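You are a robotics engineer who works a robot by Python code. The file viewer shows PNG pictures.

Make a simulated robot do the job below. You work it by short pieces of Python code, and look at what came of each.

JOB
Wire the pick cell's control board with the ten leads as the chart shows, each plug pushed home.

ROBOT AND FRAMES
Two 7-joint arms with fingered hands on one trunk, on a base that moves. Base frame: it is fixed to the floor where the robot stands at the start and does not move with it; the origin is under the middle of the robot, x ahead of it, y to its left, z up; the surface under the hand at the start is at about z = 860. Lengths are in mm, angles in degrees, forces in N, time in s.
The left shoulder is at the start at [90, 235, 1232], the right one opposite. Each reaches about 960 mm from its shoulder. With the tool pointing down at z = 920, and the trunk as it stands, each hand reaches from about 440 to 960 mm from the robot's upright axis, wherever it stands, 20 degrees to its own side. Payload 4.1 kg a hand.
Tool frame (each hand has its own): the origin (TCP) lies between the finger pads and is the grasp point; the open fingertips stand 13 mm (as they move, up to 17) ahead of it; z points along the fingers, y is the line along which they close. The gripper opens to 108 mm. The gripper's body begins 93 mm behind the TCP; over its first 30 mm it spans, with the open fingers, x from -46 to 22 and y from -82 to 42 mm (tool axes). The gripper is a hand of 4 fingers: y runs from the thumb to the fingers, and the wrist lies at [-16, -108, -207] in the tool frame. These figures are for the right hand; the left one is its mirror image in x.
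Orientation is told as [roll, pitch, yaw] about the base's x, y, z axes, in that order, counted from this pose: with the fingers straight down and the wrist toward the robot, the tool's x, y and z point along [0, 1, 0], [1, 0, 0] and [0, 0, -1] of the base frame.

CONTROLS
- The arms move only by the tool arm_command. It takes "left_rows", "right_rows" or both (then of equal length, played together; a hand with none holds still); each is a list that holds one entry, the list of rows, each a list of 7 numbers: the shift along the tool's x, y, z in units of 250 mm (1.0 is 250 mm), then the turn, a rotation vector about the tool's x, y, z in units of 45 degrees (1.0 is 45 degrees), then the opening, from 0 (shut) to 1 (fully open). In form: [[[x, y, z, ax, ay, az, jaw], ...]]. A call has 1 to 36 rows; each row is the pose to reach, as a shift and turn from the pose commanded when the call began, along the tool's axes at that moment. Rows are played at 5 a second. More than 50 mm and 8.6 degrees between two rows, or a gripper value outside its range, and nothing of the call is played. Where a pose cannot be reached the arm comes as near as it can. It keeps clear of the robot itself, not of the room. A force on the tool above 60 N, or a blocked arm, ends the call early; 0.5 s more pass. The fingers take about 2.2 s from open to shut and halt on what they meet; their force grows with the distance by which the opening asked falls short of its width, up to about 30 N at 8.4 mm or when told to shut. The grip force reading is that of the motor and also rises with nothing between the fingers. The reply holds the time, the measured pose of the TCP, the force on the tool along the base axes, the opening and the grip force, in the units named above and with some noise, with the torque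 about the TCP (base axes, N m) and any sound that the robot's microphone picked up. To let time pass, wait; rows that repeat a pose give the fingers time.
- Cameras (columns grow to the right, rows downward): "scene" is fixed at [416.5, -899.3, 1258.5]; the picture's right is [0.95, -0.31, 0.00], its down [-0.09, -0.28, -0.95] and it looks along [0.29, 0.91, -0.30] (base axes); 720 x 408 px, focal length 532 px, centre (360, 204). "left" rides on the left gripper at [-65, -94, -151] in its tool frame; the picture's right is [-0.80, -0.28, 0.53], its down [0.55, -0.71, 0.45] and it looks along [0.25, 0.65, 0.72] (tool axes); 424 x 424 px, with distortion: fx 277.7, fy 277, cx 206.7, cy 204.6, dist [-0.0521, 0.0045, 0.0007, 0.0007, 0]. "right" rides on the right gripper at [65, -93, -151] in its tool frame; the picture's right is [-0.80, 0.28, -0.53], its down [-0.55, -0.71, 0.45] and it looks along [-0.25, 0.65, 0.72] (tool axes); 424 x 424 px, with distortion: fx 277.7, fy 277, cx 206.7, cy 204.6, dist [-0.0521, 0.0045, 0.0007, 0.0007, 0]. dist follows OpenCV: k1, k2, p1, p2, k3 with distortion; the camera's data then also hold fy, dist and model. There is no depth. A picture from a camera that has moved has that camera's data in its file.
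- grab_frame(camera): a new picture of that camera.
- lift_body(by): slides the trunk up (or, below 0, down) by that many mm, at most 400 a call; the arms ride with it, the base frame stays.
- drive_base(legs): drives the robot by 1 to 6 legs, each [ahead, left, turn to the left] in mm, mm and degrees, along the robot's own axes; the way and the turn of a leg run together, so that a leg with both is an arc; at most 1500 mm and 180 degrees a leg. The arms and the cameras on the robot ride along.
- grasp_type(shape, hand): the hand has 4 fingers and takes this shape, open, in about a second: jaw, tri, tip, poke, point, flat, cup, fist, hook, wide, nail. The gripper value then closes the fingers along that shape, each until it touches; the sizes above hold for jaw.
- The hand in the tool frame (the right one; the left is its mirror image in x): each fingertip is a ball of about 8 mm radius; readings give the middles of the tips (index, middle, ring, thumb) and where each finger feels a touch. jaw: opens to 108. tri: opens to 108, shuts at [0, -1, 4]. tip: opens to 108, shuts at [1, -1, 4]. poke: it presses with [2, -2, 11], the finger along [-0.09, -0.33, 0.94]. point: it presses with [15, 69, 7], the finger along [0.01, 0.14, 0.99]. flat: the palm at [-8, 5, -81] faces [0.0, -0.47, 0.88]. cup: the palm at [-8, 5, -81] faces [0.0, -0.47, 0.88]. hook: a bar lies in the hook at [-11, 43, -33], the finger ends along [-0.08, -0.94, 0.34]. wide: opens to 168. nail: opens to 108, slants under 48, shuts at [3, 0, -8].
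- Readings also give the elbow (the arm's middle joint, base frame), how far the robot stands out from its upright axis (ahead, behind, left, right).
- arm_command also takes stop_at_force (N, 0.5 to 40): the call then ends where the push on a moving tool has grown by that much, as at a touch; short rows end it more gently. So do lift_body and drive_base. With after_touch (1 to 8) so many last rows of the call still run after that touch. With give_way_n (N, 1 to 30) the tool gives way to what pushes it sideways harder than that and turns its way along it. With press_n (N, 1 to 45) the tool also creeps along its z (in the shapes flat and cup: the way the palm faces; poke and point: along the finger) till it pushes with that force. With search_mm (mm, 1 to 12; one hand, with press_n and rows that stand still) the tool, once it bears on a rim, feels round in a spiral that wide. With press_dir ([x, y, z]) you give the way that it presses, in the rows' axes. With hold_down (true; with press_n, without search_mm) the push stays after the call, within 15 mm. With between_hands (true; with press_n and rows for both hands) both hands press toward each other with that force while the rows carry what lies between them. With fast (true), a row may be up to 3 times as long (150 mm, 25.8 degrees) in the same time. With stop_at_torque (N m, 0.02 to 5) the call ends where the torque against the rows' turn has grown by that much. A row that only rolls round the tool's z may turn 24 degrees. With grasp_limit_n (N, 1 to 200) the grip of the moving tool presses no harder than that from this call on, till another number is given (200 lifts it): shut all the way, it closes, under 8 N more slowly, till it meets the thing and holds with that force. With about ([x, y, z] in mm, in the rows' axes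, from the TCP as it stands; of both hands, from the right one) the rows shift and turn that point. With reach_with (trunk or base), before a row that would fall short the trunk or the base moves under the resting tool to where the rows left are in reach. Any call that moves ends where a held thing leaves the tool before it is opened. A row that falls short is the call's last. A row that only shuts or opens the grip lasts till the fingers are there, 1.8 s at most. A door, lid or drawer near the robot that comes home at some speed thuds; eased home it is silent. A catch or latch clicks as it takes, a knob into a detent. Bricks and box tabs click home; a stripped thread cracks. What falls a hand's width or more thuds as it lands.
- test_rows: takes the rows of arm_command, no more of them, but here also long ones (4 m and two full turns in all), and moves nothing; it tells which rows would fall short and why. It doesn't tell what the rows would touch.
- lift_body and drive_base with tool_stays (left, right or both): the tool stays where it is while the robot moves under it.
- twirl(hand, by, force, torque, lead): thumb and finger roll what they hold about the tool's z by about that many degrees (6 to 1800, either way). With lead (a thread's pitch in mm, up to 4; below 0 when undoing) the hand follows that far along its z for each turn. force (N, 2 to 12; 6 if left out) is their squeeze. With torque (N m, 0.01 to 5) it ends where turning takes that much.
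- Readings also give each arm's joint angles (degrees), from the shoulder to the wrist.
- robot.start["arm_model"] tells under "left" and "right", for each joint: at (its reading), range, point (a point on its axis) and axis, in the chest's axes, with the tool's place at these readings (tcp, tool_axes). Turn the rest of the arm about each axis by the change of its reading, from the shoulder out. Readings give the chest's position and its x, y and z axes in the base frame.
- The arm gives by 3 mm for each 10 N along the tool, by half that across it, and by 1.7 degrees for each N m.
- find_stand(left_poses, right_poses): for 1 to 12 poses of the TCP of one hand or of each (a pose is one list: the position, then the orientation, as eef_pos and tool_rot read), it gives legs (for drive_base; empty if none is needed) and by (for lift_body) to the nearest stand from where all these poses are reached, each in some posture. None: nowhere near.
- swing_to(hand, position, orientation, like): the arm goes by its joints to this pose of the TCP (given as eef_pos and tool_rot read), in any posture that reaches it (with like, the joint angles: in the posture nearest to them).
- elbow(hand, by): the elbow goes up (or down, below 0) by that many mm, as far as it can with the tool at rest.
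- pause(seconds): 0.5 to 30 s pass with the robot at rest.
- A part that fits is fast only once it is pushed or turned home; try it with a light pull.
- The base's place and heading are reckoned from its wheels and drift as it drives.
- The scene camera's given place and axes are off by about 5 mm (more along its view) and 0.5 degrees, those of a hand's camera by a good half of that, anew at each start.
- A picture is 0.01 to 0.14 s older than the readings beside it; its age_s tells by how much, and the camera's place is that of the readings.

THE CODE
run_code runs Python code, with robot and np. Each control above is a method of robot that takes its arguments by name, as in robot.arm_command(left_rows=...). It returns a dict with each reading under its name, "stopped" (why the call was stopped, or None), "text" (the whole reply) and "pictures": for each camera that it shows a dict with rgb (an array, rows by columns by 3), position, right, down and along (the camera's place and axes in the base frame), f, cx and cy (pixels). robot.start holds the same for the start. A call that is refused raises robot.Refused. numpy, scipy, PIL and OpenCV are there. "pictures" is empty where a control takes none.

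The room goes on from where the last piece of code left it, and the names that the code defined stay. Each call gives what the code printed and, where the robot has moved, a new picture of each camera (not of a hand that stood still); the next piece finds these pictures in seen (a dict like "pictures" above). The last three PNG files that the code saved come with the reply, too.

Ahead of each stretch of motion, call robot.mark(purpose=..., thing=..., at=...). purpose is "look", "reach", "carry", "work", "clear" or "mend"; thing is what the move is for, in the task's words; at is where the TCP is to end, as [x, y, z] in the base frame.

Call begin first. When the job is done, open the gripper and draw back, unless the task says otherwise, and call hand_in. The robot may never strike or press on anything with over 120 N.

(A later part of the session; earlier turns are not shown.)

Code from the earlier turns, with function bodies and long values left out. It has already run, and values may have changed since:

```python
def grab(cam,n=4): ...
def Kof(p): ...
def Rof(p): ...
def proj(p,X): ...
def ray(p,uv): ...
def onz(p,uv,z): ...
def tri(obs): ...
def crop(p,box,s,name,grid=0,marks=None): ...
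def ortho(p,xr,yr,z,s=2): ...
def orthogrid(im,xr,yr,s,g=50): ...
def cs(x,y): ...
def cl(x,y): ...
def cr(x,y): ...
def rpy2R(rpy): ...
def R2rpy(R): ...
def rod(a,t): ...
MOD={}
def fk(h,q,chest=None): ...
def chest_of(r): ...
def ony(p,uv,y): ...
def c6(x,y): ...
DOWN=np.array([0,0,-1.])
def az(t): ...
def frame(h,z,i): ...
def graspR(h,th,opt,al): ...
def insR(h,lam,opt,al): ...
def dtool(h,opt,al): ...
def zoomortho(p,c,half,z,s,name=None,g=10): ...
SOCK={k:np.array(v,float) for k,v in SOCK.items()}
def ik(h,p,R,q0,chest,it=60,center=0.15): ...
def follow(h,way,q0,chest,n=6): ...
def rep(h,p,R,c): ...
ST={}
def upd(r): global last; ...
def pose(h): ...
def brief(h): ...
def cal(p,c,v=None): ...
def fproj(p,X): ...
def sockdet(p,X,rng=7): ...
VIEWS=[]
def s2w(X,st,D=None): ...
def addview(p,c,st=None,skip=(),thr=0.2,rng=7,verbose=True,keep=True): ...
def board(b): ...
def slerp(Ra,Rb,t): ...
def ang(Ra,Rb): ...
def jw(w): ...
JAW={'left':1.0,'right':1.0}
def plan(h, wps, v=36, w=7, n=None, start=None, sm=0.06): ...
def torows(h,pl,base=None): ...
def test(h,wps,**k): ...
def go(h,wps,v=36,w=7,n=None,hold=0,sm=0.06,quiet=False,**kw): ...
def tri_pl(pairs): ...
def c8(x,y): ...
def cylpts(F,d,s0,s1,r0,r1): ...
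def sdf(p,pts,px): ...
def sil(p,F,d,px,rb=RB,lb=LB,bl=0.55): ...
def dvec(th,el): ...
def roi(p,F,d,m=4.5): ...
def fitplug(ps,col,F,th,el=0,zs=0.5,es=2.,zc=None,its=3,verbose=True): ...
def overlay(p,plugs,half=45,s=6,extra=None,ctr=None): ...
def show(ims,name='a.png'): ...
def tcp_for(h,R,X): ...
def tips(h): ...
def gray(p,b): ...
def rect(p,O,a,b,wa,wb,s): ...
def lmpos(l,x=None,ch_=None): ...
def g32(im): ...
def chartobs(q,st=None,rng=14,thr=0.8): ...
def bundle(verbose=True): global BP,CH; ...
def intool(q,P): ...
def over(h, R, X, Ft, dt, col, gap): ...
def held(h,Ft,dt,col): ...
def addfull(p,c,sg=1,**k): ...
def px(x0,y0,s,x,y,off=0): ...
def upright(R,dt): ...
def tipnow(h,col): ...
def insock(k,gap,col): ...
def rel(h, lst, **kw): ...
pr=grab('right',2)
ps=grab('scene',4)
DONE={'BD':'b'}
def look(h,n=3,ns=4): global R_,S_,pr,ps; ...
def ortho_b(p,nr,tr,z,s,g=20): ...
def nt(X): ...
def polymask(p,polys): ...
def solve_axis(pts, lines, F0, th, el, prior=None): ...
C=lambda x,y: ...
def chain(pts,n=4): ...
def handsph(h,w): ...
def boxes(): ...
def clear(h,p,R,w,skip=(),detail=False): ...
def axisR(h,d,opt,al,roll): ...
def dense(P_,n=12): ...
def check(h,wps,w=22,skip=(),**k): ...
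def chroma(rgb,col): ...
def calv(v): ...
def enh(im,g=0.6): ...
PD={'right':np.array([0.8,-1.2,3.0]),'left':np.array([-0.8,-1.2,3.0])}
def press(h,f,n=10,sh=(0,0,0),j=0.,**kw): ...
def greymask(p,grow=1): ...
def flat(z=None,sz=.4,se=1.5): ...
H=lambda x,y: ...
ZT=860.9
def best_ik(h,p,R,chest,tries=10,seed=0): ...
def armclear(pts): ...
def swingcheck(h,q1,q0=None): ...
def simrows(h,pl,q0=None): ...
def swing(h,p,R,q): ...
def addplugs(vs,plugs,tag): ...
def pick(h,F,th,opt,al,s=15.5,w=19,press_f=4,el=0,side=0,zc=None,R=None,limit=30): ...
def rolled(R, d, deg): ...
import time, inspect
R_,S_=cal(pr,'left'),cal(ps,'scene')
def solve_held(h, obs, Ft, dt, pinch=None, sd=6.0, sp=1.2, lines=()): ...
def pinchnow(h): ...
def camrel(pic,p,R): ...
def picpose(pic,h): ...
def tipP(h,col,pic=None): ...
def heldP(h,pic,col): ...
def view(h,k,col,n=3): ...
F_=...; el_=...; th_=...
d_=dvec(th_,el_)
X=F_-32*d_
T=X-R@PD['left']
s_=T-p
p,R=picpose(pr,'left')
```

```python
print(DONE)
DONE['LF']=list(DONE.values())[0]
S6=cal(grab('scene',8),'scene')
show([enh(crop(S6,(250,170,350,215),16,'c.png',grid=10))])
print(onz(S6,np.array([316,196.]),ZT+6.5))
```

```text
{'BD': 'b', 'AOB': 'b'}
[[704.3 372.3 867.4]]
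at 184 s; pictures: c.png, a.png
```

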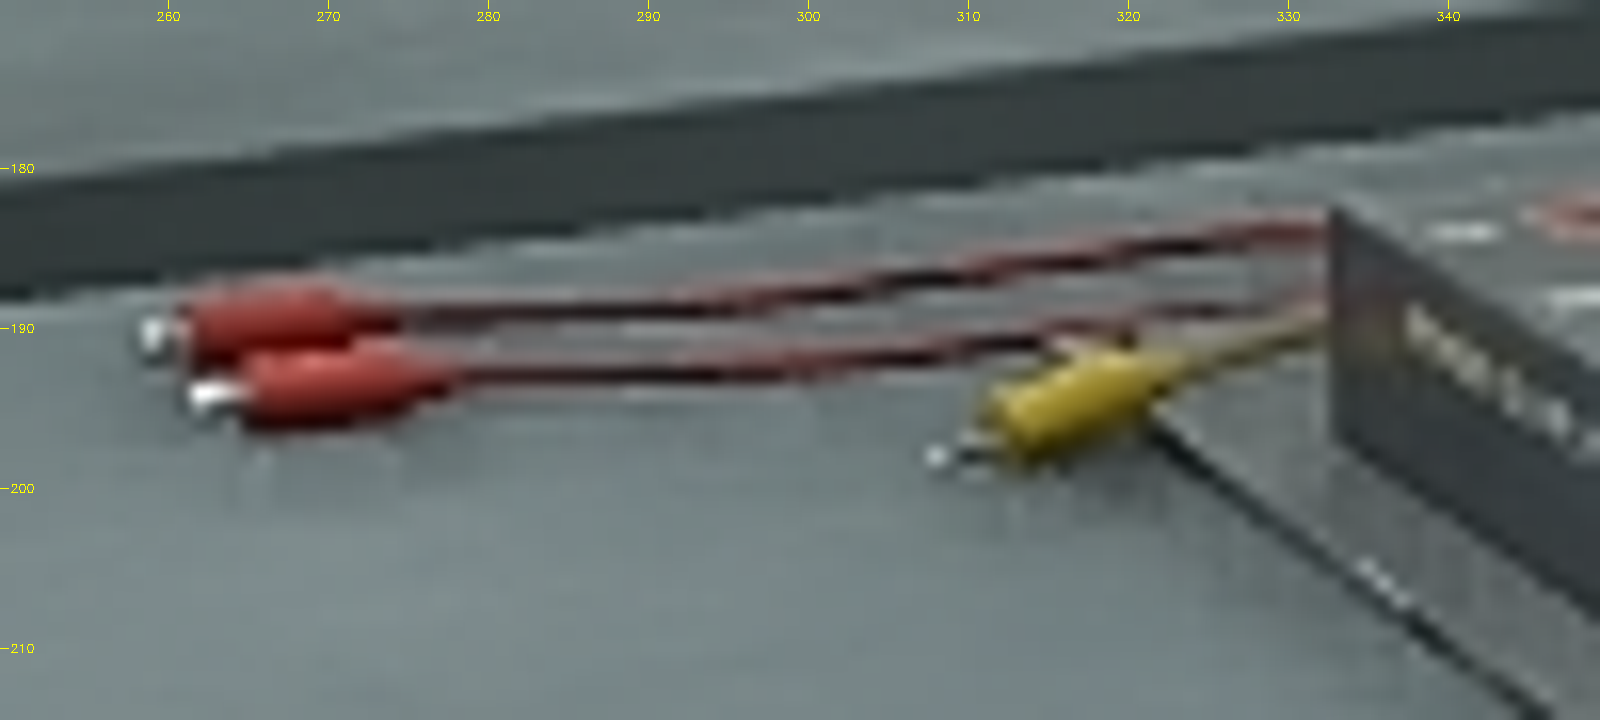

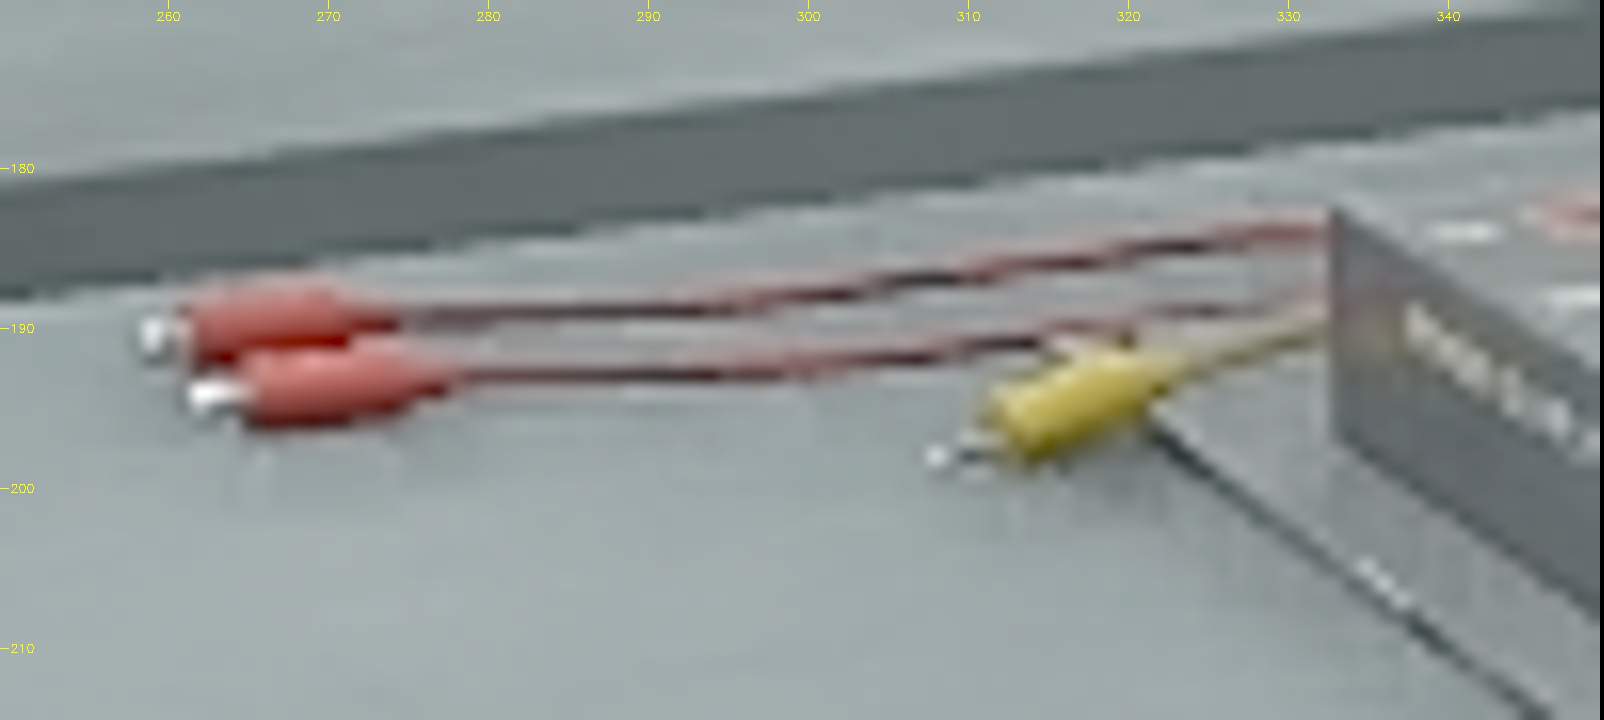

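```python
DONE['LF']='y'
print(onz(S6,np.array([[307.5,198],[312.7,196.5],[321,193.3],[332,189.8]]),ZT+6.5))
print(nt(np.array([705,372,867.])))
F2,th2,el2=fitplug([S6],'y',np.array([694,365,867.3]),205,zs=.7,es=4)
print(MOD['left']['rg'].T)
ch=chest_of(ST)
for opt in 'AB':
  for al in (35,45,55,65):
    Rg=graspR('left',th2,opt,al); G=F2-15*dvec(th2,0); G[2]=ZT+8.4; T=tcp_for('left',Rg,G)
    o=best_ik('left',T,Rg,ch)
    print(opt,al,'clear',clear('left',T,Rg,19,skip=('table',),detail=True),[(round(m),q.round().astype(int).tolist()) for m,q,e in o[:2]])
```

```text
[[679.9 361.8 867.4]
 [695.3 370.6 867.4]
 [722.1 391.9 867.4]
 [757.5 414.8 867.4]]
[748.3 274.8 867. ]
plug F [698.4 371.1 867.5] th 222.0 el 1.4 dr [-0.2] rms 0.15
[[ -66.  -23. -147.    2. -164. -115. -172.]
 [ 170.  147.  147.  144.  164.  115.  172.]]
A 35 clear (-5.7, 'board', [28.0, 29.0, -38.0]) [(13, [48, 42, -25, 30, 112, -102, -42]), (12, [47, 42, -21, 30, 109, -103, -42])]
A 45 clear (-1.3, 'board', [-1.0, 16.0, 2.0]) [(33, [51, 56, -88, 37, -16, 82, 111]), (27, [40, 52, -33, 54, 119, -88, -38])]
A 55 clear (-1.5, 'board', [-1.0, 22.0, 5.0]) [(47, [50, 63, -85, 52, -22, 68, 110]), (47, [50, 63, -85, 52, -22, 68, 111])]
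A 65 clear (-2.3, 'psu', [-8.0, 39.0, -40.0]) [(60, [51, 69, -85, 64, -26, 55, 110]), (60, [50, 69, -84, 64, -27, 55, 110])]
B 35 clear (-30.7, 'L', [-65.0, -93.0, -151.0]) []
B 45 clear (-15.1, 'L', [-65.0, -93.0, -151.0]) []
B 55 clear (-3.2, 'board', [-1.0, -18.0, 2.0]) [(7, [74, 41, -102, 51, 116, -108, 140]), (7, [74, 41, -101, 51, 115, -108, 140])]
B 65 clear (-3.1, 'board', [-1.0, -24.0, 5.0]) [(16, [78, 46, -106, 67, 113, -99, 153]), (15, [76, 47, -102, 67, 111, -100, 154])]
at 184 s; pictures: none, as the robot has not moved
```

```python
def insT(h,k,lam,opt,al,gap=0,s=15):
    R=insR(h,lam,opt,al); return tcp_for(h,R,SOCK[k]+[0,0,gap+s]),R
for k in ('CF','LP','PB'):
  for al in (45,55):
    for lam in (130,160,190,220,250):
        T,R=insT('left',k,lam,'A',al)
        q,e,er,pts=ik('left',T,R,[50,63,-85,52,-22,68,110],ch)
        m=MOD['left']; mg=np.minimum(q-m['rg'][:,0],m['rg'][:,1]-q).min()
        print(k,al,lam,'clr',clear('left',T,R,13,detail=True)[:2],'e %.0f %.0f mg %.0f'%(e,er,mg),q.round().astype(int).tolist(),'elb',pts[3].round(),'arm %.0f'%armclear(pts))
```

```text
CF 45 130 clr (6.0, 'C') e 22 4 mg 2 [73, 33, -145, 17, 38, 92, -4] elb [ 565.  356. 1182.] arm 87
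CF 45 160 clr (6.0, 'C') e 0 0 mg 55 [54, 52, -65, 57, -39, 49, 36] elb [ 486.  476. 1157.] arm 82
CF 45 190 clr (6.0, 'C') e 0 0 mg 64 [62, 60, -83, 76, -56, 10, 82] elb [ 482.  502. 1214.] arm 82
CF 45 220 clr (6.0, 'C') e 0 0 mg 48 [65, 55, -91, 96, 9, -43, 37] elb [ 505.  476. 1212.] arm 82
CF 45 250 clr (6.0, 'C') e 0 0 mg 42 [69, 44, -91, 90, 19, -73, 51] elb [ 547.  410. 1200.] arm 82
CF 55 130 clr (5.8, 'C') e 0 0 mg 13 [68, 34, -128, 15, 26, 92, -10] elb [ 553.  367. 1156.] arm 56
CF 55 160 clr (5.8, 'C') e 0 0 mg 60 [47, 52, -58, 62, -36, 44, 25] elb [ 462.  487. 1129.] arm 56
CF 55 190 clr (5.8, 'C') e 0 0 mg 63 [57, 60, -82, 81, -50, -2, 66] elb [ 468.  510. 1195.] arm 56
CF 55 220 clr (5.8, 'C') e 0 0 mg 49 [59, 53, -86, 95, -3, -49, 36] elb [ 497.  473. 1176.] arm 56
CF 55 250 clr (5.8, 'C') e 77 23 mg 2 [49, 34, -42, 89, -162, 80, 170] elb [ 506.  391. 1084.] arm 79
LP 45 130 clr (6.0, 'L') e 142 29 mg 2 [66, 40, -145, 4, 61, 111, -11] elb [ 533.  409. 1155.] arm 110
LP 45 160 clr (6.0, 'L') e 0 0 mg 41 [51, 58, -65, 43, -30, 66, 22] elb [ 459.  509. 1167.] arm 82
LP 45 190 clr (4.1, 'plugLF') e 0 0 mg 69 [44, 67, -63, 71, -39, 25, 53] elb [ 406.  553. 1182.] arm 82
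LP 45 220 clr (-10.7, 'plugLF') e 0 0 mg 50 [64, 70, -97, 92, -2, -23, 47] elb [ 439.  544. 1253.] arm 82
LP 45 250 clr (0.9, 'plugLF') e 19 5 mg 2 [37, 45, -22, 88, -162, 68, 170] elb [ 436.  474. 1074.] arm 74
LP 55 130 clr (5.8, 'L') e 148 31 mg 2 [63, 40, -145, 4, 72, 112, -17] elb [ 522.  415. 1137.] arm 88
LP 55 160 clr (5.8, 'L') e 0 0 mg 46 [44, 58, -58, 48, -26, 61, 12] elb [ 435.  519. 1144.] arm 56
LP 55 190 clr (5.0, 'plugLF') e 0 0 mg 69 [35, 65, -53, 75, -37, 18, 39] elb [ 380.  556. 1147.] arm 56
LP 55 220 clr (-8.7, 'plugLF') e 0 0 mg 51 [54, 69, -86, 93, -13, -31, 44] elb [ 425.  548. 1212.] arm 56
LP 55 250 clr (-0.4, 'plugLF') e 57 14 mg 2 [37, 46, -29, 92, -162, 70, 170] elb [ 437.  477. 1078.] arm 72
PB 45 130 clr (6.0, 'psu') e 0 0 mg 39 [52, 58, -70, 57, -34, 76, 11] elb [ 460.  507. 1167.] arm 62
PB 45 160 clr (6.0, 'psu') e 0 0 mg 63 [40, 66, -60, 81, -40, 41, 36] elb [ 393.  555. 1162.] arm 62
PB 45 190 clr (6.0, 'psu') e 0 0 mg 46 [56, 73, -89, 98, -48, -2, 72] elb [ 410.  562. 1239.] arm 165
PB 45 220 clr (6.0, 'psu') e 0 0 mg 30 [53, 66, -87, 114, -3, -49, 41] elb [ 431.  542. 1200.] arm 165
PB 45 250 clr (6.0, 'psu') e 0 0 mg 32 [60, 55, -91, 112, 10, -82, 56] elb [ 492.  483. 1186.] arm 165
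PB 55 130 clr (5.8, 'psu') e 0 0 mg 39 [46, 57, -65, 57, -30, 76, 2] elb [ 443.  513. 1145.] arm 36
PB 55 160 clr (5.8, 'psu') e 0 0 mg 61 [31, 64, -53, 83, -35, 37, 22] elb [ 365.  558. 1130.] arm 36
PB 55 190 clr (5.8, 'psu') e 0 0 mg 44 [43, 72, -76, 100, -46, -10, 55] elb [ 381.  570. 1191.] arm 139
PB 55 220 clr (5.8, 'psu') e 0 0 mg 31 [48, 63, -85, 113, -14, -56, 39] elb [ 426.  536. 1167.] arm 139
PB 55 250 clr (5.8, 'psu') e 0 0 mg 25 [60, 51, -94, 109, 4, -90, 54] elb [ 503.  464. 1170.] arm 139
at 184 s; pictures: none, as the robot has not moved
```

```python
def release(h,lam,back=60,up=60,w=20,R2=None,end=None):
    p,R=pose(h); l=az(lam)
    wps=[(p+[0,0,4],R,jw(12)),(p+[0,0,6]+l*3,R,jw(w)),(p+[0,0,22]+l*22,R,jw(w)),(p+[0,0,up]+l*back if end is None else np.array(end,float),R if R2 is None else R2,jw(w))]
    return wps
h='left'; wps=release(h,170,end=[790,365,1030])
check(h,wps,skip=('plugLF',))
robot.mark(purpose='clear',thing='yellow plug in LIGHT DRIVER: FLASH',at=[790,365,1030])
go(h,wps,v=30)
look(h,3,4); addfull(pr,h,skip=DONE); bundle(); R_,S_=cal(pr,h),cal(ps,'scene')
F2,th2,el2=fitplug([R_,S_],'y',F2,th2,zs=1.5,es=5)
show([overlay(R_,[(F2,dvec(th2,el2),'y')],half=35,s=12),overlay(S_,[(F2,dvec(th2,el2),'y')],half=20,s=21)])
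```

```text
min clear (20.9, 'L', [-1.0, -12.0, 2.0])
8 rows: every row is in reach
left fingertips at the last pose, as now bent (base frame): [[797.0, 371.0, 1021.0], [747.0, 377.0, 1068.0], [727.0, 382.0, 1063.0], [790.0, 356.0, 1021.0]]
t 186.9 left pos [792.4, 364.3, 1022.7] rot [-37.0, -1.7, 70.1] F [-0.2, 0.1, -0.1] T [-0.01, -0.02, -0.02] open 22.2 grip 0.1 q [65.1, 75.0, -70.2, 112.3, -144.9, 78.7, -35.9] tips [-0.7, 17.2, 4.4] [0.0, -19.0, 3.1] stopped None
   >> left joints allow a turn about the tool's z of: [30.0, -360.0]
   err [ 2.4 -0.7 -7.3] ang 0.6
left PA(-1.8,-1.1|0.03) LP(-1.7,-1.1|0.01) CP(-1.7,-1.2|0.02) CF(-1.7,-1.2|0.01)
chart pts 0
board [  7.66 817.41 922.35 906.7  926.76  42.  ] sd [0.04 0.34 0.36 0.4  0.4  0.03] chart [   7.64 1030.45]
scene [ 0.34  0.42  0.18  2.8  -3.43  0.12] sd [0.04 0.05 0.05 1.   0.89 0.91]
left [ 0.27 -0.05 -0.02  2.56 -2.33  3.23] sd [0.07 0.07 0.05 0.51 0.44 0.5 ]
right [ 0.18 -0.22 -0.   -1.09  2.35 -2.48] sd [0.05 0.04 0.04 0.33 0.28 0.48]
drift {0: array([ 0.12, -0.29,  0.02]), 1: array([0., 0., 0.])} rms [0.13 0.04 0.05 0.09 0.1  0.1  0.09 0.03 0.04 0.06 0.07 0.07 0.05 0.06 0.06 0.07 0.1  0.04 0.04 0.06]
dv max [(0.04, 0.1), (0.04, 0.2), (0.13, 0.5), (0.13, 0.5), (0.08, 0.5), (0.02, 0.4), (0.04, 0.1), (0.03, 0.2), (0.03, 0.6), (0.09, 0.2), (0.02, 1.0), (0.11, 0.4), (0.06, 0.1), (0.03, 0.6), (0.04, 0.3), (0.0, 0.0), (0.05, 0.4), (0.05, 0.4), (0.11, 0.6)]
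plug F [692.4 366.8 870.1] th 206.0 el 2.6 dr [ 0.2 -0.4] rms 0.11
at 187 s; pictures: scene, left, a.png
```

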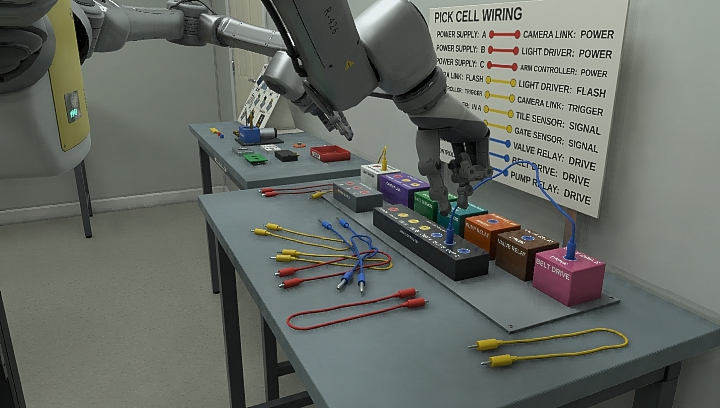

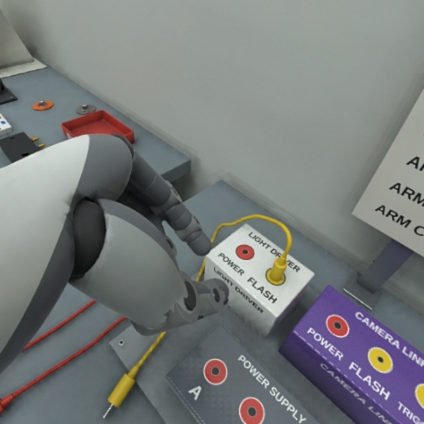

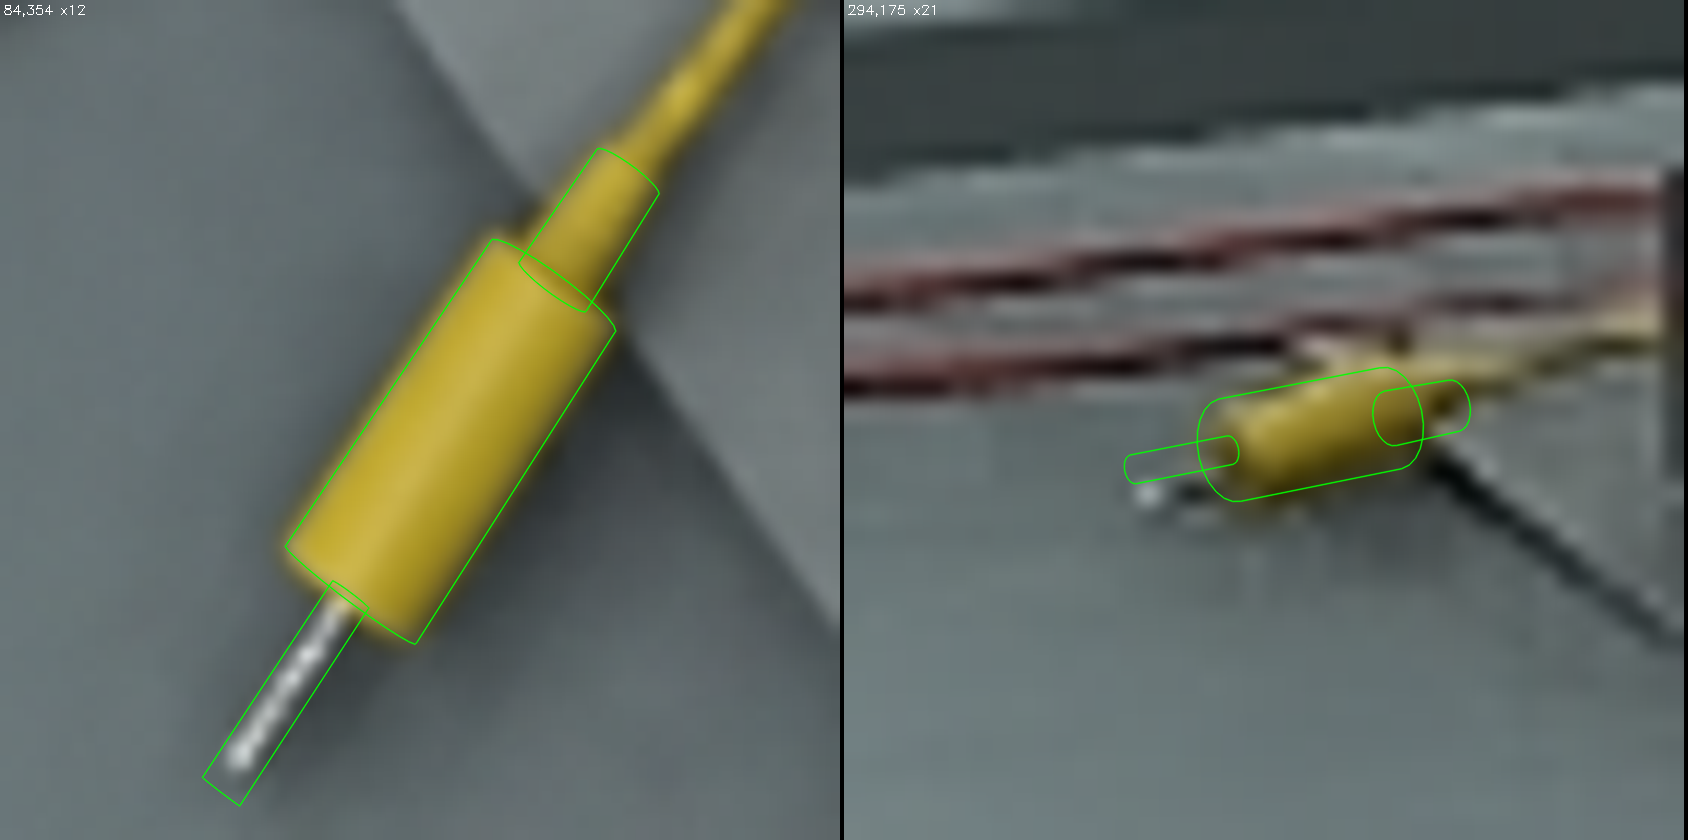

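```python
Rv=calv(VIEWS[-1])
pts=[(Rv,14.7,px(84,354,12,230,770),.6),(Rv,0,px(84,354,12,350,597),.3),(Rv,-25,px(84,354,12,553,283),.3),
     (S_,14.7,px(294,175,21,1145,494,844),.3),(S_,0,px(294,175,21,1230,463,844),.5),(S_,-25,px(294,175,21,1405,398,844),.5)]
F2,th2,el2=solve_axis(pts,[],F2,th2,-5)
d2=dvec(th2,el2); print('centre',F2-12.5*d2,nt(F2-12.5*d2),nt(F2-25*d2))
def graspR2(h,th,el,opt,al):
    d=dvec(th,el); u=DOWN-(DOWN@d)*d; u/=np.linalg.norm(u); c,s=np.cos(np.radians(al)),np.sin(np.radians(al))
    z=c*d+s*u; w=s*d-c*u
    return frame(h,z,w if opt=='A' else -w)
for al in (40,45,50):
    Rg=rolled(graspR2('left',th2,el2,'A',al),d2,0); G=F2-15*d2; G[2]=max(G[2],ZT+8.4); T=tcp_for('left',Rg,G)
    o=best_ik('left',T+[0,0,50],Rg,ch)
    print(al,G,'clear',clear('left',T,Rg,19,skip=('table',),detail=True),clear('left',T,Rg,19,skip=('table','board'),detail=True),[(round(m),q.round().astype(int).tolist()) for m,q,e in o[:2]])
    swingcheck('left',o[0][1])
```

```text
F [693.6 368.1 868.4] th,el [203.4  -7.3] sd [0.2 0.3 0.7 1.  2.4] res [-0.7  2.2  0.4 -1.3  0.3 -0.  -1.1  0.5  0.6 -0.4 -0.4 -0.2]
centre [705. 373. 870.] [748.4 275.7 870. ] [760.4 279.1 871.6]
40 [707.3 374.  870.3] clear (-10.6, 'psu', [-8.0, 39.0, -40.0]) (-10.6, 'psu', [-8.0, 39.0, -40.0]) [(19, [59, 53, -93, 32, -23, 96, 104]), (19, [59, 53, -93, 32, -23, 96, 104])]
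swing: clear (-3.5, 'table', [-1.0, 22.0, 5.0]) arm 42 dev 73 max dq 140.0
45 [707.3 374.  870.3] clear (-8.1, 'psu', [-8.0, 39.0, -40.0]) (-8.1, 'psu', [-8.0, 39.0, -40.0]) [(27, [59, 57, -90, 41, -26, 88, 104]), (27, [59, 57, -89, 41, -26, 88, 104])]
swing: clear (3.8, 'table', [-1.0, 22.0, 5.0]) arm 55 dev 61 max dq 140.0
50 [707.3 374.  870.3] clear (-6.0, 'psu', [10.0, 31.0, -34.0]) (-6.0, 'psu', [10.0, 31.0, -34.0]) [(33, [58, 61, -87, 49, -29, 82, 104]), (33, [58, 61, -87, 49, -29, 82, 104])]
swing: clear (9.2, 'table', [-1.0, 22.0, 5.0]) arm 67 dev 51 max dq 140.0
at 187 s; pictures: none, as the robot has not moved
```

```python
for al in (45,50,55,60,65):
  for dy in (0,6,12):
    for ro in (0,6):
        Rg=rolled(graspR2('left',th2+dy,el2,'A',al),d2,ro); G=F2-13.5*d2; T=tcp_for('left',Rg,G)
        print(al,dy,ro,clear('left',T,Rg,18,skip=('table','board'),detail=True),clear('left',T,Rg,18,skip=('table','psu'),detail=True),clear('left',T,Rg,18,skip=('board','psu'),detail=True))
for al in (55,60,65):
    for lam in (160,175,190):
        T,R=insT('left','CF',lam,'A',al); q,e,er,pts=ik('left',T,R,[50,63,-85,52,-22,68,110],ch)
        print(al,lam,clear('left',T,R,13,skip=('C',),detail=True),q.round(),armclear(pts))
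```

```text
45 0 0 (-7.0, 'psu', [-8.0, 39.0, -40.0]) (6.6, 'board', [-2.0, 19.0, -2.0]) (0.9, 'table', [-1.0, -18.0, 2.0])
45 0 6 (-3.9, 'psu', [10.0, 31.0, -34.0]) (8.2, 'board', [-2.0, 19.0, -2.0]) (-0.9, 'table', [-1.0, -18.0, 2.0])
45 6 0 (-8.9, 'psu', [-8.0, 39.0, -40.0]) (5.2, 'board', [-2.0, 19.0, -2.0]) (0.9, 'table', [-1.0, -18.0, 2.0])
45 6 6 (-5.1, 'psu', [-8.0, 39.0, -40.0]) (6.8, 'board', [-2.0, 19.0, -2.0]) (-0.9, 'table', [-1.0, -18.0, 2.0])
45 12 0 (-8.8, 'psu', [-8.0, 39.0, -40.0]) (4.0, 'board', [-2.0, 19.0, -2.0]) (0.9, 'table', [-1.0, -18.0, 2.0])
45 12 6 (-4.8, 'psu', [-7.0, 36.0, -34.0]) (5.6, 'board', [-1.0, 16.0, 2.0]) (-0.8, 'table', [-1.0, -18.0, 2.0])
50 0 0 (-6.4, 'psu', [10.0, 31.0, -34.0]) (7.0, 'board', [-2.0, 19.0, -2.0]) (0.9, 'table', [-1.0, -18.0, 2.0])
50 0 6 (-4.2, 'psu', [10.0, 31.0, -34.0]) (8.5, 'board', [-1.0, 16.0, 2.0]) (-0.8, 'table', [-1.0, -18.0, 2.0])
50 6 0 (-6.0, 'psu', [-8.0, 39.0, -40.0]) (5.6, 'board', [-2.0, 19.0, -2.0]) (0.9, 'table', [-1.0, -18.0, 2.0])
50 6 6 (-2.2, 'psu', [-8.0, 39.0, -40.0]) (7.1, 'board', [-1.0, 16.0, 2.0]) (-0.8, 'table', [-1.0, -18.0, 2.0])
50 12 0 (-7.2, 'psu', [-8.0, 39.0, -40.0]) (4.4, 'board', [-2.0, 19.0, -2.0]) (0.9, 'table', [-1.0, -18.0, 2.0])
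50 12 6 (-3.9, 'psu', [-7.0, 36.0, -34.0]) (5.7, 'board', [-1.0, 16.0, 2.0]) (-0.8, 'table', [-1.0, -18.0, 2.0])
55 0 0 (-7.0, 'psu', [10.0, 31.0, -34.0]) (7.4, 'board', [-2.0, 19.0, -2.0]) (0.9, 'table', [-1.0, -18.0, 2.0])
55 0 6 (-4.5, 'psu', [10.0, 31.0, -34.0]) (8.6, 'board', [-1.0, 16.0, 2.0]) (-0.8, 'table', [-1.0, -18.0, 2.0])
55 6 0 (-3.4, 'psu', [10.0, 31.0, -34.0]) (6.0, 'board', [-2.0, 19.0, -2.0]) (0.9, 'table', [-1.0, -18.0, 2.0])
55 6 6 (-0.9, 'psu', [10.0, 31.0, -34.0]) (7.1, 'board', [-1.0, 16.0, 2.0]) (-0.8, 'table', [-1.0, -18.0, 2.0])
55 12 0 (-4.9, 'psu', [-8.0, 39.0, -40.0]) (4.7, 'board', [-2.0, 19.0, -2.0]) (0.9, 'table', [-1.0, -18.0, 2.0])
55 12 6 (-1.8, 'psu', [-7.0, 36.0, -34.0]) (5.8, 'board', [-1.0, 16.0, 2.0]) (-0.8, 'table', [-1.0, -18.0, 2.0])
60 0 0 (-7.2, 'psu', [10.0, 31.0, -34.0]) (7.8, 'board', [-1.0, 16.0, 2.0]) (1.0, 'table', [-1.0, -18.0, 2.0])
60 0 6 (-4.2, 'psu', [10.0, 31.0, -34.0]) (8.7, 'board', [-1.0, 16.0, 2.0]) (-0.8, 'table', [-1.0, -18.0, 2.0])
60 6 0 (-4.3, 'psu', [10.0, 31.0, -34.0]) (6.3, 'board', [-1.0, 16.0, 2.0]) (1.0, 'table', [-1.0, -18.0, 2.0])
60 6 6 (-1.6, 'psu', [10.0, 31.0, -34.0]) (7.2, 'board', [-1.0, 16.0, 2.0]) (-0.8, 'table', [-1.0, -18.0, 2.0])
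60 12 0 (-1.9, 'psu', [-8.0, 39.0, -40.0]) (4.8, 'board', [-1.0, 16.0, 2.0]) (1.0, 'table', [-1.0, -18.0, 2.0])
60 12 6 (0.9, 'psu', [-7.0, 36.0, -34.0]) (5.8, 'board', [-1.0, 16.0, 2.0]) (-0.8, 'table', [-1.0, -18.0, 2.0])
65 0 0 (-5.3, 'psu', [10.0, 31.0, -34.0]) (7.8, 'board', [-1.0, 16.0, 2.0]) (0.9, 'table', [-1.0, -18.0, 2.0])
65 0 6 (-2.8, 'psu', [10.0, 31.0, -34.0]) (8.7, 'board', [-1.0, 16.0, 2.0]) (-0.8, 'table', [-1.0, -18.0, 2.0])
65 6 0 (-5.0, 'psu', [10.0, 31.0, -34.0]) (6.3, 'board', [-1.0, 16.0, 2.0]) (0.9, 'table', [-1.0, -18.0, 2.0])
65 6 6 (-1.8, 'psu', [10.0, 31.0, -34.0]) (7.2, 'board', [-1.0, 16.0, 2.0]) (-0.8, 'table', [-1.0, -18.0, 2.0])
65 12 0 (-1.9, 'psu', [10.0, 31.0, -34.0]) (4.8, 'board', [-1.0, 22.0, 5.0]) (0.9, 'table', [-1.0, -18.0, 2.0])
65 12 6 (1.0, 'psu', [10.0, 31.0, -34.0]) (5.8, 'board', [-1.0, 22.0, 5.0]) (-0.8, 'table', [-1.0, -18.0, 2.0])
55 160 (46.5, 'psu', [-8.0, 38.0, -40.0]) [ 47.  52. -58.  62. -36.  44.  25.] 56.05929386030493
55 175 (49.6, 'psu', [-65.0, -93.0, -151.0]) [ 45.  55. -60.  73. -43.  23.  41.] 56.055386688353565
55 190 (53.7, 'G', [-8.0, 38.0, -40.0]) [ 57.  60. -82.  81. -50.  -2.  66.] 56.04835922052757
60 160 (42.7, 'psu', [-8.0, 38.0, -40.0]) [ 43.  51. -55.  63. -34.  42.  18.] 41.38282698987405
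60 175 (35.2, 'psu', [-65.0, -93.0, -151.0]) [ 41.  54. -55.  74. -42.  21.  33.] 41.379181736243936
60 190 (42.6, 'psu', [-65.0, -93.0, -151.0]) [ 52.  59. -76.  82. -49.  -5.  59.] 41.37208164383492
65 160 (32.8, 'psu', [-65.0, -93.0, -151.0]) [ 40.  50. -51.  64. -33.  41.  12.] 25.796146952759955
65 175 (20.8, 'psu', [-65.0, -93.0, -151.0]) [ 36.  51. -49.  75. -42.  20.  26.] 25.792841743861118
65 190 (31.0, 'psu', [-65.0, -93.0, -151.0]) [ 46.  57. -69.  82. -55.  -6.  56.] 25.784219995654894
at 187 s; pictures: none, as the robot has not moved
```

```python
out=[]
for al in (52,56,60,64):
  for dy in (4,8,12):
    for ro in (4,7,10):
      for s in (11,13):
        Rg=rolled(graspR2('left',th2+dy,el2,'A',al),d2,ro); G=F2-s*d2; T=tcp_for('left',Rg,G); T[2]-=min(0,clear('left',T,Rg,14,skip=('board','psu')))
        out.append((clear('left',T,Rg,17,skip=('table','board')),al,dy,ro,s,round(T[2]-tcp_for('left',Rg,G)[2],1)))
for o in sorted(out,reverse=True)[:30]: print(o)
```

```text
(3.8, 60, 12, 10, 13, np.float64(1.9))
(3.5, 56, 12, 10, 11, np.float64(2.1))
(3.4, 60, 12, 10, 11, np.float64(2.1))
(3.2, 64, 12, 10, 13, np.float64(2.0))
(3.1, 64, 12, 10, 11, np.float64(2.2))
(2.1, 60, 12, 7, 13, np.float64(0.9))
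(2.0, 56, 12, 10, 13, np.float64(1.8))
(1.9, 60, 12, 7, 11, np.float64(1.2))
(1.9, 56, 8, 10, 13, np.float64(1.9))
(1.8, 52, 8, 10, 11, np.float64(2.0))
(1.6, 64, 12, 7, 13, np.float64(0.9))
(1.6, 56, 12, 7, 11, np.float64(1.2))
(1.5, 64, 8, 10, 11, np.float64(2.3))
(1.5, 60, 8, 10, 13, np.float64(1.9))
(1.5, 52, 12, 10, 11, np.float64(2.0))
(1.4, 64, 12, 7, 11, np.float64(1.2))
(1.4, 56, 8, 10, 11, np.float64(2.1))
(1.3, 64, 8, 10, 13, np.float64(2.0))
(1.3, 60, 8, 10, 11, np.float64(2.2))
(1.1, 52, 8, 10, 13, np.float64(1.8))
(0.8, 60, 12, 4, 13, np.float64(0.1))
(0.5, 64, 4, 10, 11, np.float64(2.3))
(0.5, 60, 12, 4, 11, np.float64(0.4))
(0.5, 56, 8, 7, 13, np.float64(0.9))
(0.5, 52, 8, 7, 11, np.float64(1.2))
(0.2, 52, 12, 10, 13, np.float64(1.7))
(0.1, 64, 12, 4, 13, np.float64(0.1))
(-0.0, 60, 8, 7, 13, np.float64(0.9))
(0.0, 56, 8, 7, 11, np.float64(1.2))
(-0.1, 64, 12, 4, 11, np.float64(0.4))
at 187 s; pictures: none, as the robot has not moved
```

```python
h='left'
Rg=rolled(graspR2(h,th2+11,el2,'A',60),d2,7); G=F2-13*d2; T=tcp_for(h,Rg,G); T[2]-=min(0,clear(h,T,Rg,14,skip=('board','psu')))
Tp=T+[-6,3,48]
o=best_ik(h,Tp,Rg,ch); print([(round(m),q.round().astype(int).tolist()) for m,q,e in o[:3]]); swingcheck(h,o[0][1])
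robot.mark(purpose='reach',thing='second plug of the yellow lead',at=[float(a) for a in T])
swing(h,Tp,Rg,o[0][1])
look(h,3,4)
show([overlay(R_,[(F2,d2,'y')],half=35,s=12),overlay(S_,[(F2,d2,'y')],half=30,s=14)])
```

```text
[(54, [50, 72, -80, 68, -25, 61, 103]), (54, [50, 72, -80, 68, -25, 61, 103]), (40, [37, 68, -40, 83, 124, -67, -44])]
swing: clear (16.6, 'table', [-1.0, 22.0, 5.0]) arm 69 dev 38 max dq 139.0
t 189.8 left pos [701.5, 376.7, 923.2] rot [-24.2, -6.8, -56.3] F [-1.0, -0.8, 0.3] T [0.01, 0.01, 0.01] open 22.2 grip 0.0 q [49.0, 72.8, -77.7, 69.0, -26.8, 61.1, 104.1] tips [-0.7, 17.2, 4.4] [0.0, -19.0, 3.1] stopped None
[396.8, 566.8, 1214.8]
at 190 s; pictures: scene, left, a.png
```

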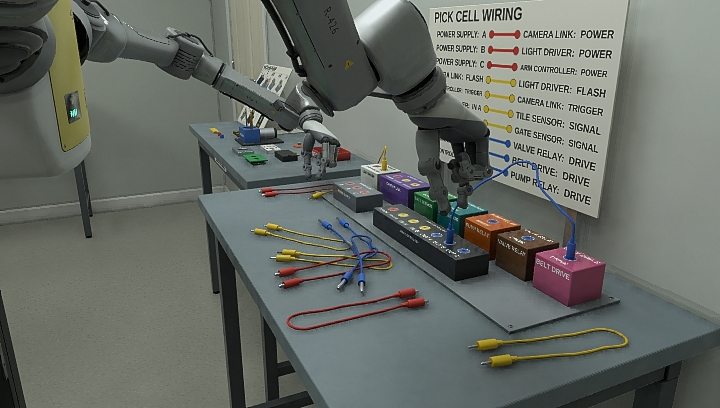

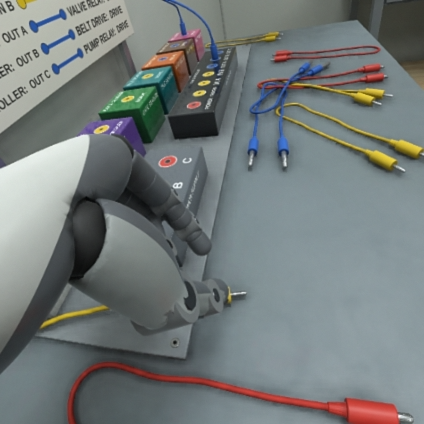

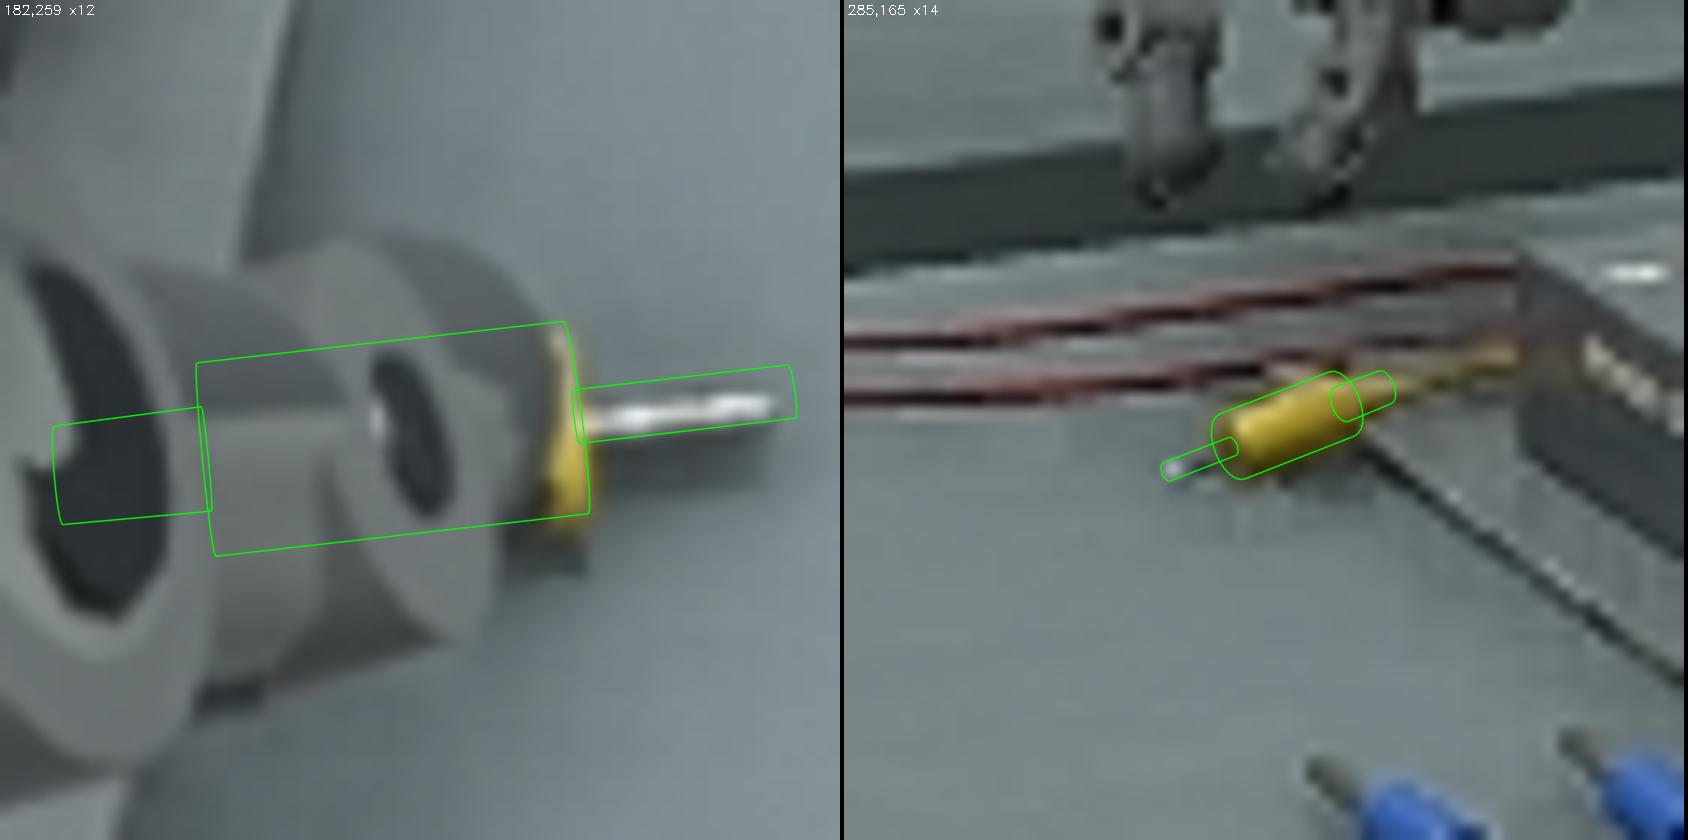

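```python
def grip(h,Rg,T,w=18,press_f=5,limit=8,pre=None,n=6):
    go(h,[(T+[0,0,14] if pre is None else pre,Rg,jw(w)),(T,Rg,jw(w))],v=10,w=3,quiet=True,stop_at_force=6)
    print('down',pose(h)[0]-T,ST[h+'_ft_force'],ST['stopped'],ST[h+'_touch'])
    dn=[float(a) for a in Rg.T@DOWN]
    r=upd(robot.arm_command(**{h+'_rows':[[[0,0,0,0,0,0,jw(w)]]*1+[[0,0,0,0,0,0,0.]]*n]},press_n=press_f,press_dir=dn,grasp_limit_n=limit)); JAW[h]=0
    brief(h); print('rel T',pose(h)[0]-T)
T=T+Rg[:,1]*-0.5
grip(h,Rg,T,w=17,press_f=4,pre=T+[-3,1,16])
look(h,3,4)
show([overlay(R_,[(F2,d2,'y')],half=35,s=12),overlay(S_,[(F2,d2,'y')],half=30,s=14)])
```

```text
down [-0.7  1.2  2.5] [1.1, -0.4, 1.6] stopped in row 7 (left hand): the force on the tool changed by as much as was asked; the commanded pose now lies on the row's line, as far along as the tool got [None, None, None, [6.7, -18.0, 11.8]]
t 195.0 left pos [705.5, 374.7, 874.8] rot [-24.1, -7.0, -56.3] F [-0.2, -0.3, 4.0] T [0.0, 0.04, 0.01] open 5.1 grip 7.9 q [46.5, 67.8, -78.2, 63.0, -26.2, 61.0, 100.1] tips [-1.2, 11.8, 5.4] [-1.4, -11.1, 3.1] stopped None
   >> left_touch: [[-0.1, 7.0, 5.7], -, -, [1.2, -7.4, 7.2]]
   >> left joints allow a turn about the tool's z of: [50.0, -50.0]
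rel T [-1.2  0.1  1.1]
at 195 s; pictures: scene, left, a.png
```

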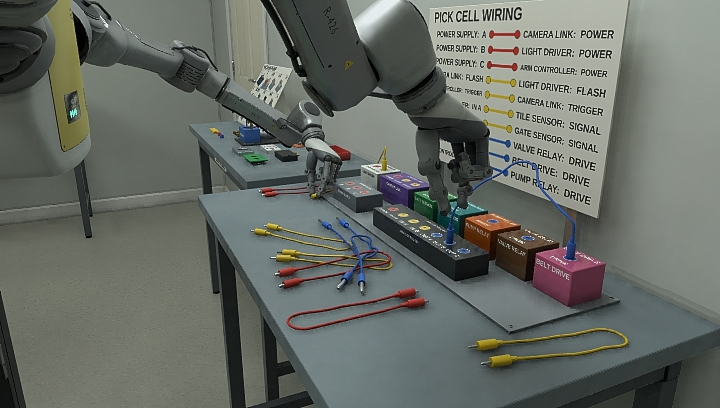

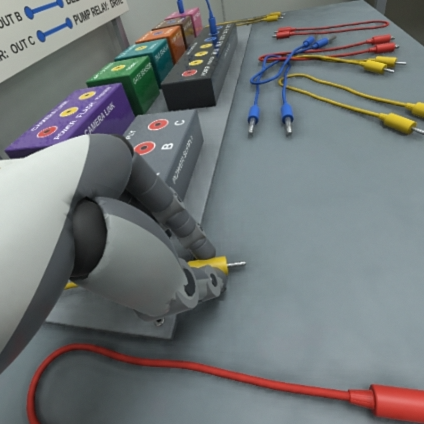

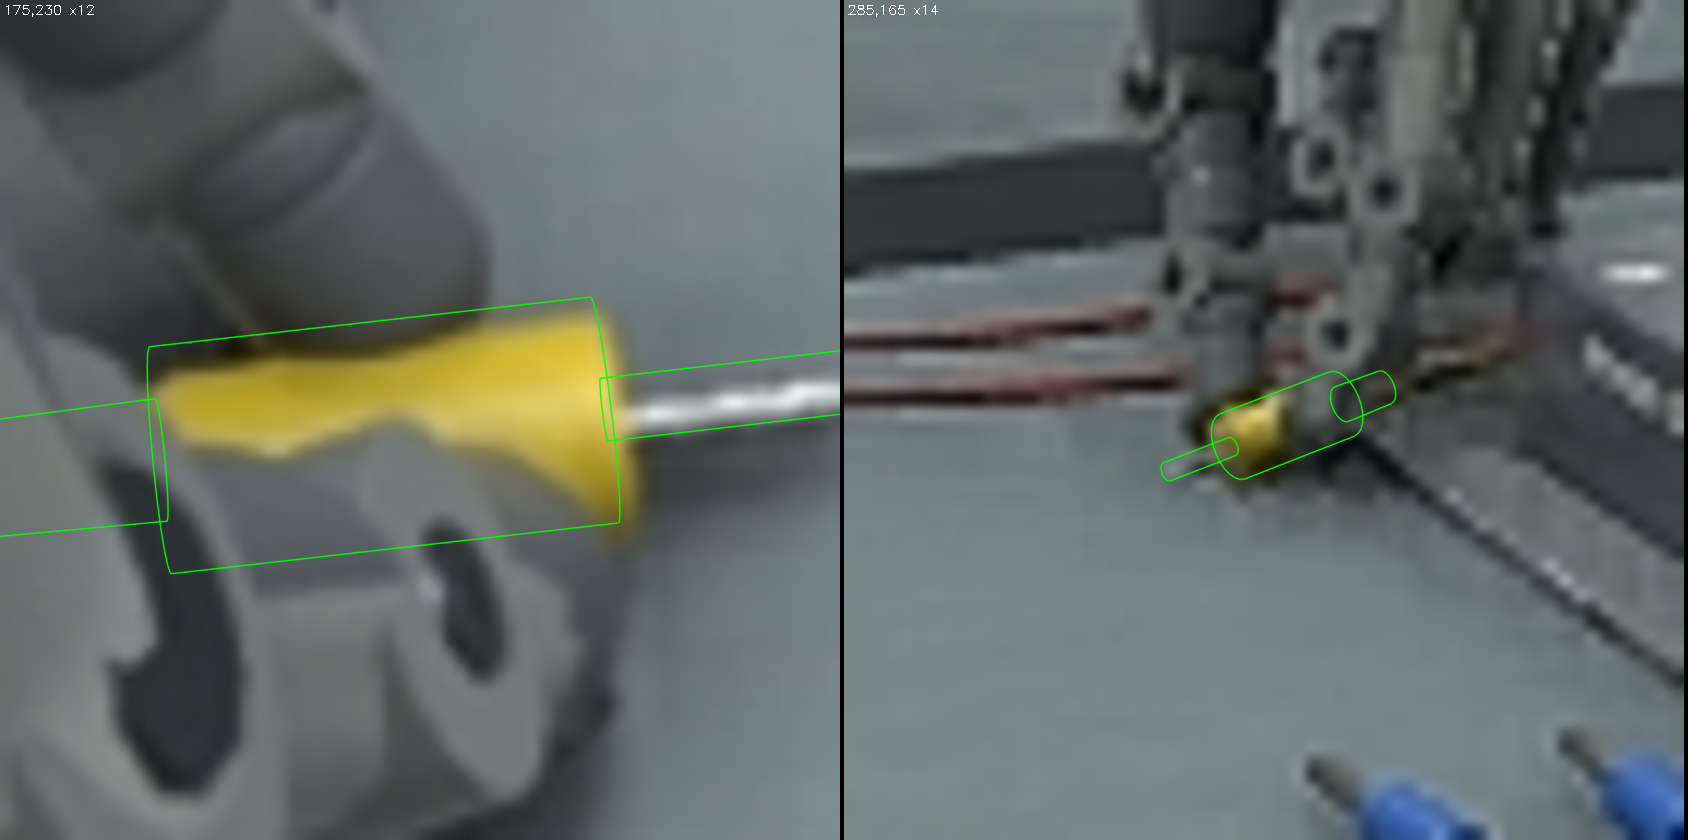

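```python
p,R=picpose(pr,h); Ft,dt=R.T@(F2-p),R.T@d2; print(Ft,dt*100)
Ri=upright(insR(h,178,'A',60),dt); print(R2rpy(Ri),R2rpy(insR(h,178,'A',60)))
Th=over(h,Ri,SOCK['CF'],Ft,dt,'y',10)
p,R=pose(h)
wps=[(p+[-8,4,40],R,0),(np.array([715,360,975.]),slerp(R,Ri,.35),0),(np.array([815,290,1005.]),slerp(R,Ri,.85),0),(Th+[-8,2,22],Ri,0),(Th,Ri,0)]
check(h,wps,v=30); simrows(h,plan(h,wps,v=30))
print(clear(h,Th-[0,0,25],Ri,13,skip=('C',),detail=True))
```

```text
[-9.9 -3.3  9.9] [-84.6 -18.9  49.8]
[ 59.5 -10.9 -92. ] [ 60.   0. -92.]
min clear (4.0, 'psu', [10.0, 31.0, -34.0])
18 rows: every row is in reach
left fingertips at the last pose, as now bent (base frame): [[897.0, 234.0, 963.0], [844.0, 256.0, 1003.0], [847.0, 263.0, 1021.0], [896.0, 256.0, 960.0]]
sim: q [35, 51, -45, 75, -42, 23, 37] worst 0 minmarg 52 arm 29 maxstep 6 elbow [ 417.  499. 1082.]
(16.2, 'psu', [-65.0, -93.0, -151.0])
at 195 s; pictures: scene
```

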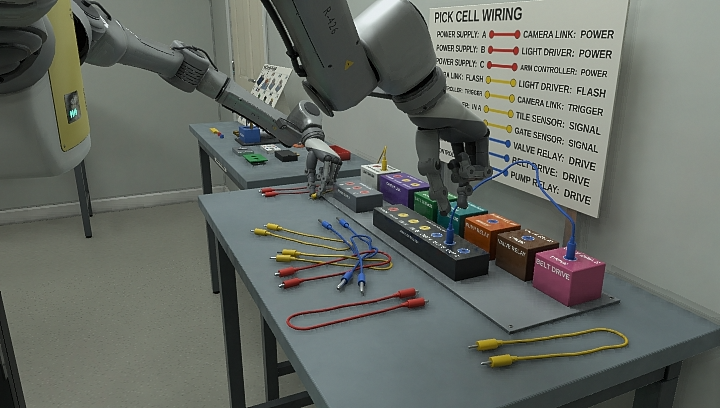

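```python
Ri=upright(insR(h,170,'A',60),dt); Th=over(h,Ri,SOCK['CF'],Ft,dt,'y',10)
robot.mark(purpose='carry',thing='second yellow plug to CAMERA LINK: FLASH',at=[float(a) for a in Th])
go(h,[(p+[-3,2,16],R,0)],n=3,quiet=True); print(ST[h+'_opening'],ST[h+'_finger_force'],ST[h+'_touch'],ST['stopped'])
if ST[h+'_opening']>2.5 and not ST['stopped']:
    wps=[(p+[-8,4,45],R,0),(np.array([715,360,975.]),slerp(R,Ri,.35),0),(np.array([815,290,1005.]),slerp(R,Ri,.85),0),(Th+[-8,2,22],Ri,0),(Th,Ri,0)]
    go(h,wps,v=30,grasp_limit_n=18)
view(h,'CF','y')
```

```text
0.0 5.7 [[-0.1, 7.0, 5.7], None, None, [1.2, -7.4, 7.2]] stopped in row 3 (left hand): the held thing left the tool; the commanded pose is now the measured one
tip-sock [-219.6  117.   -46.3]
at 196 s; pictures: scene, left, a.png
```

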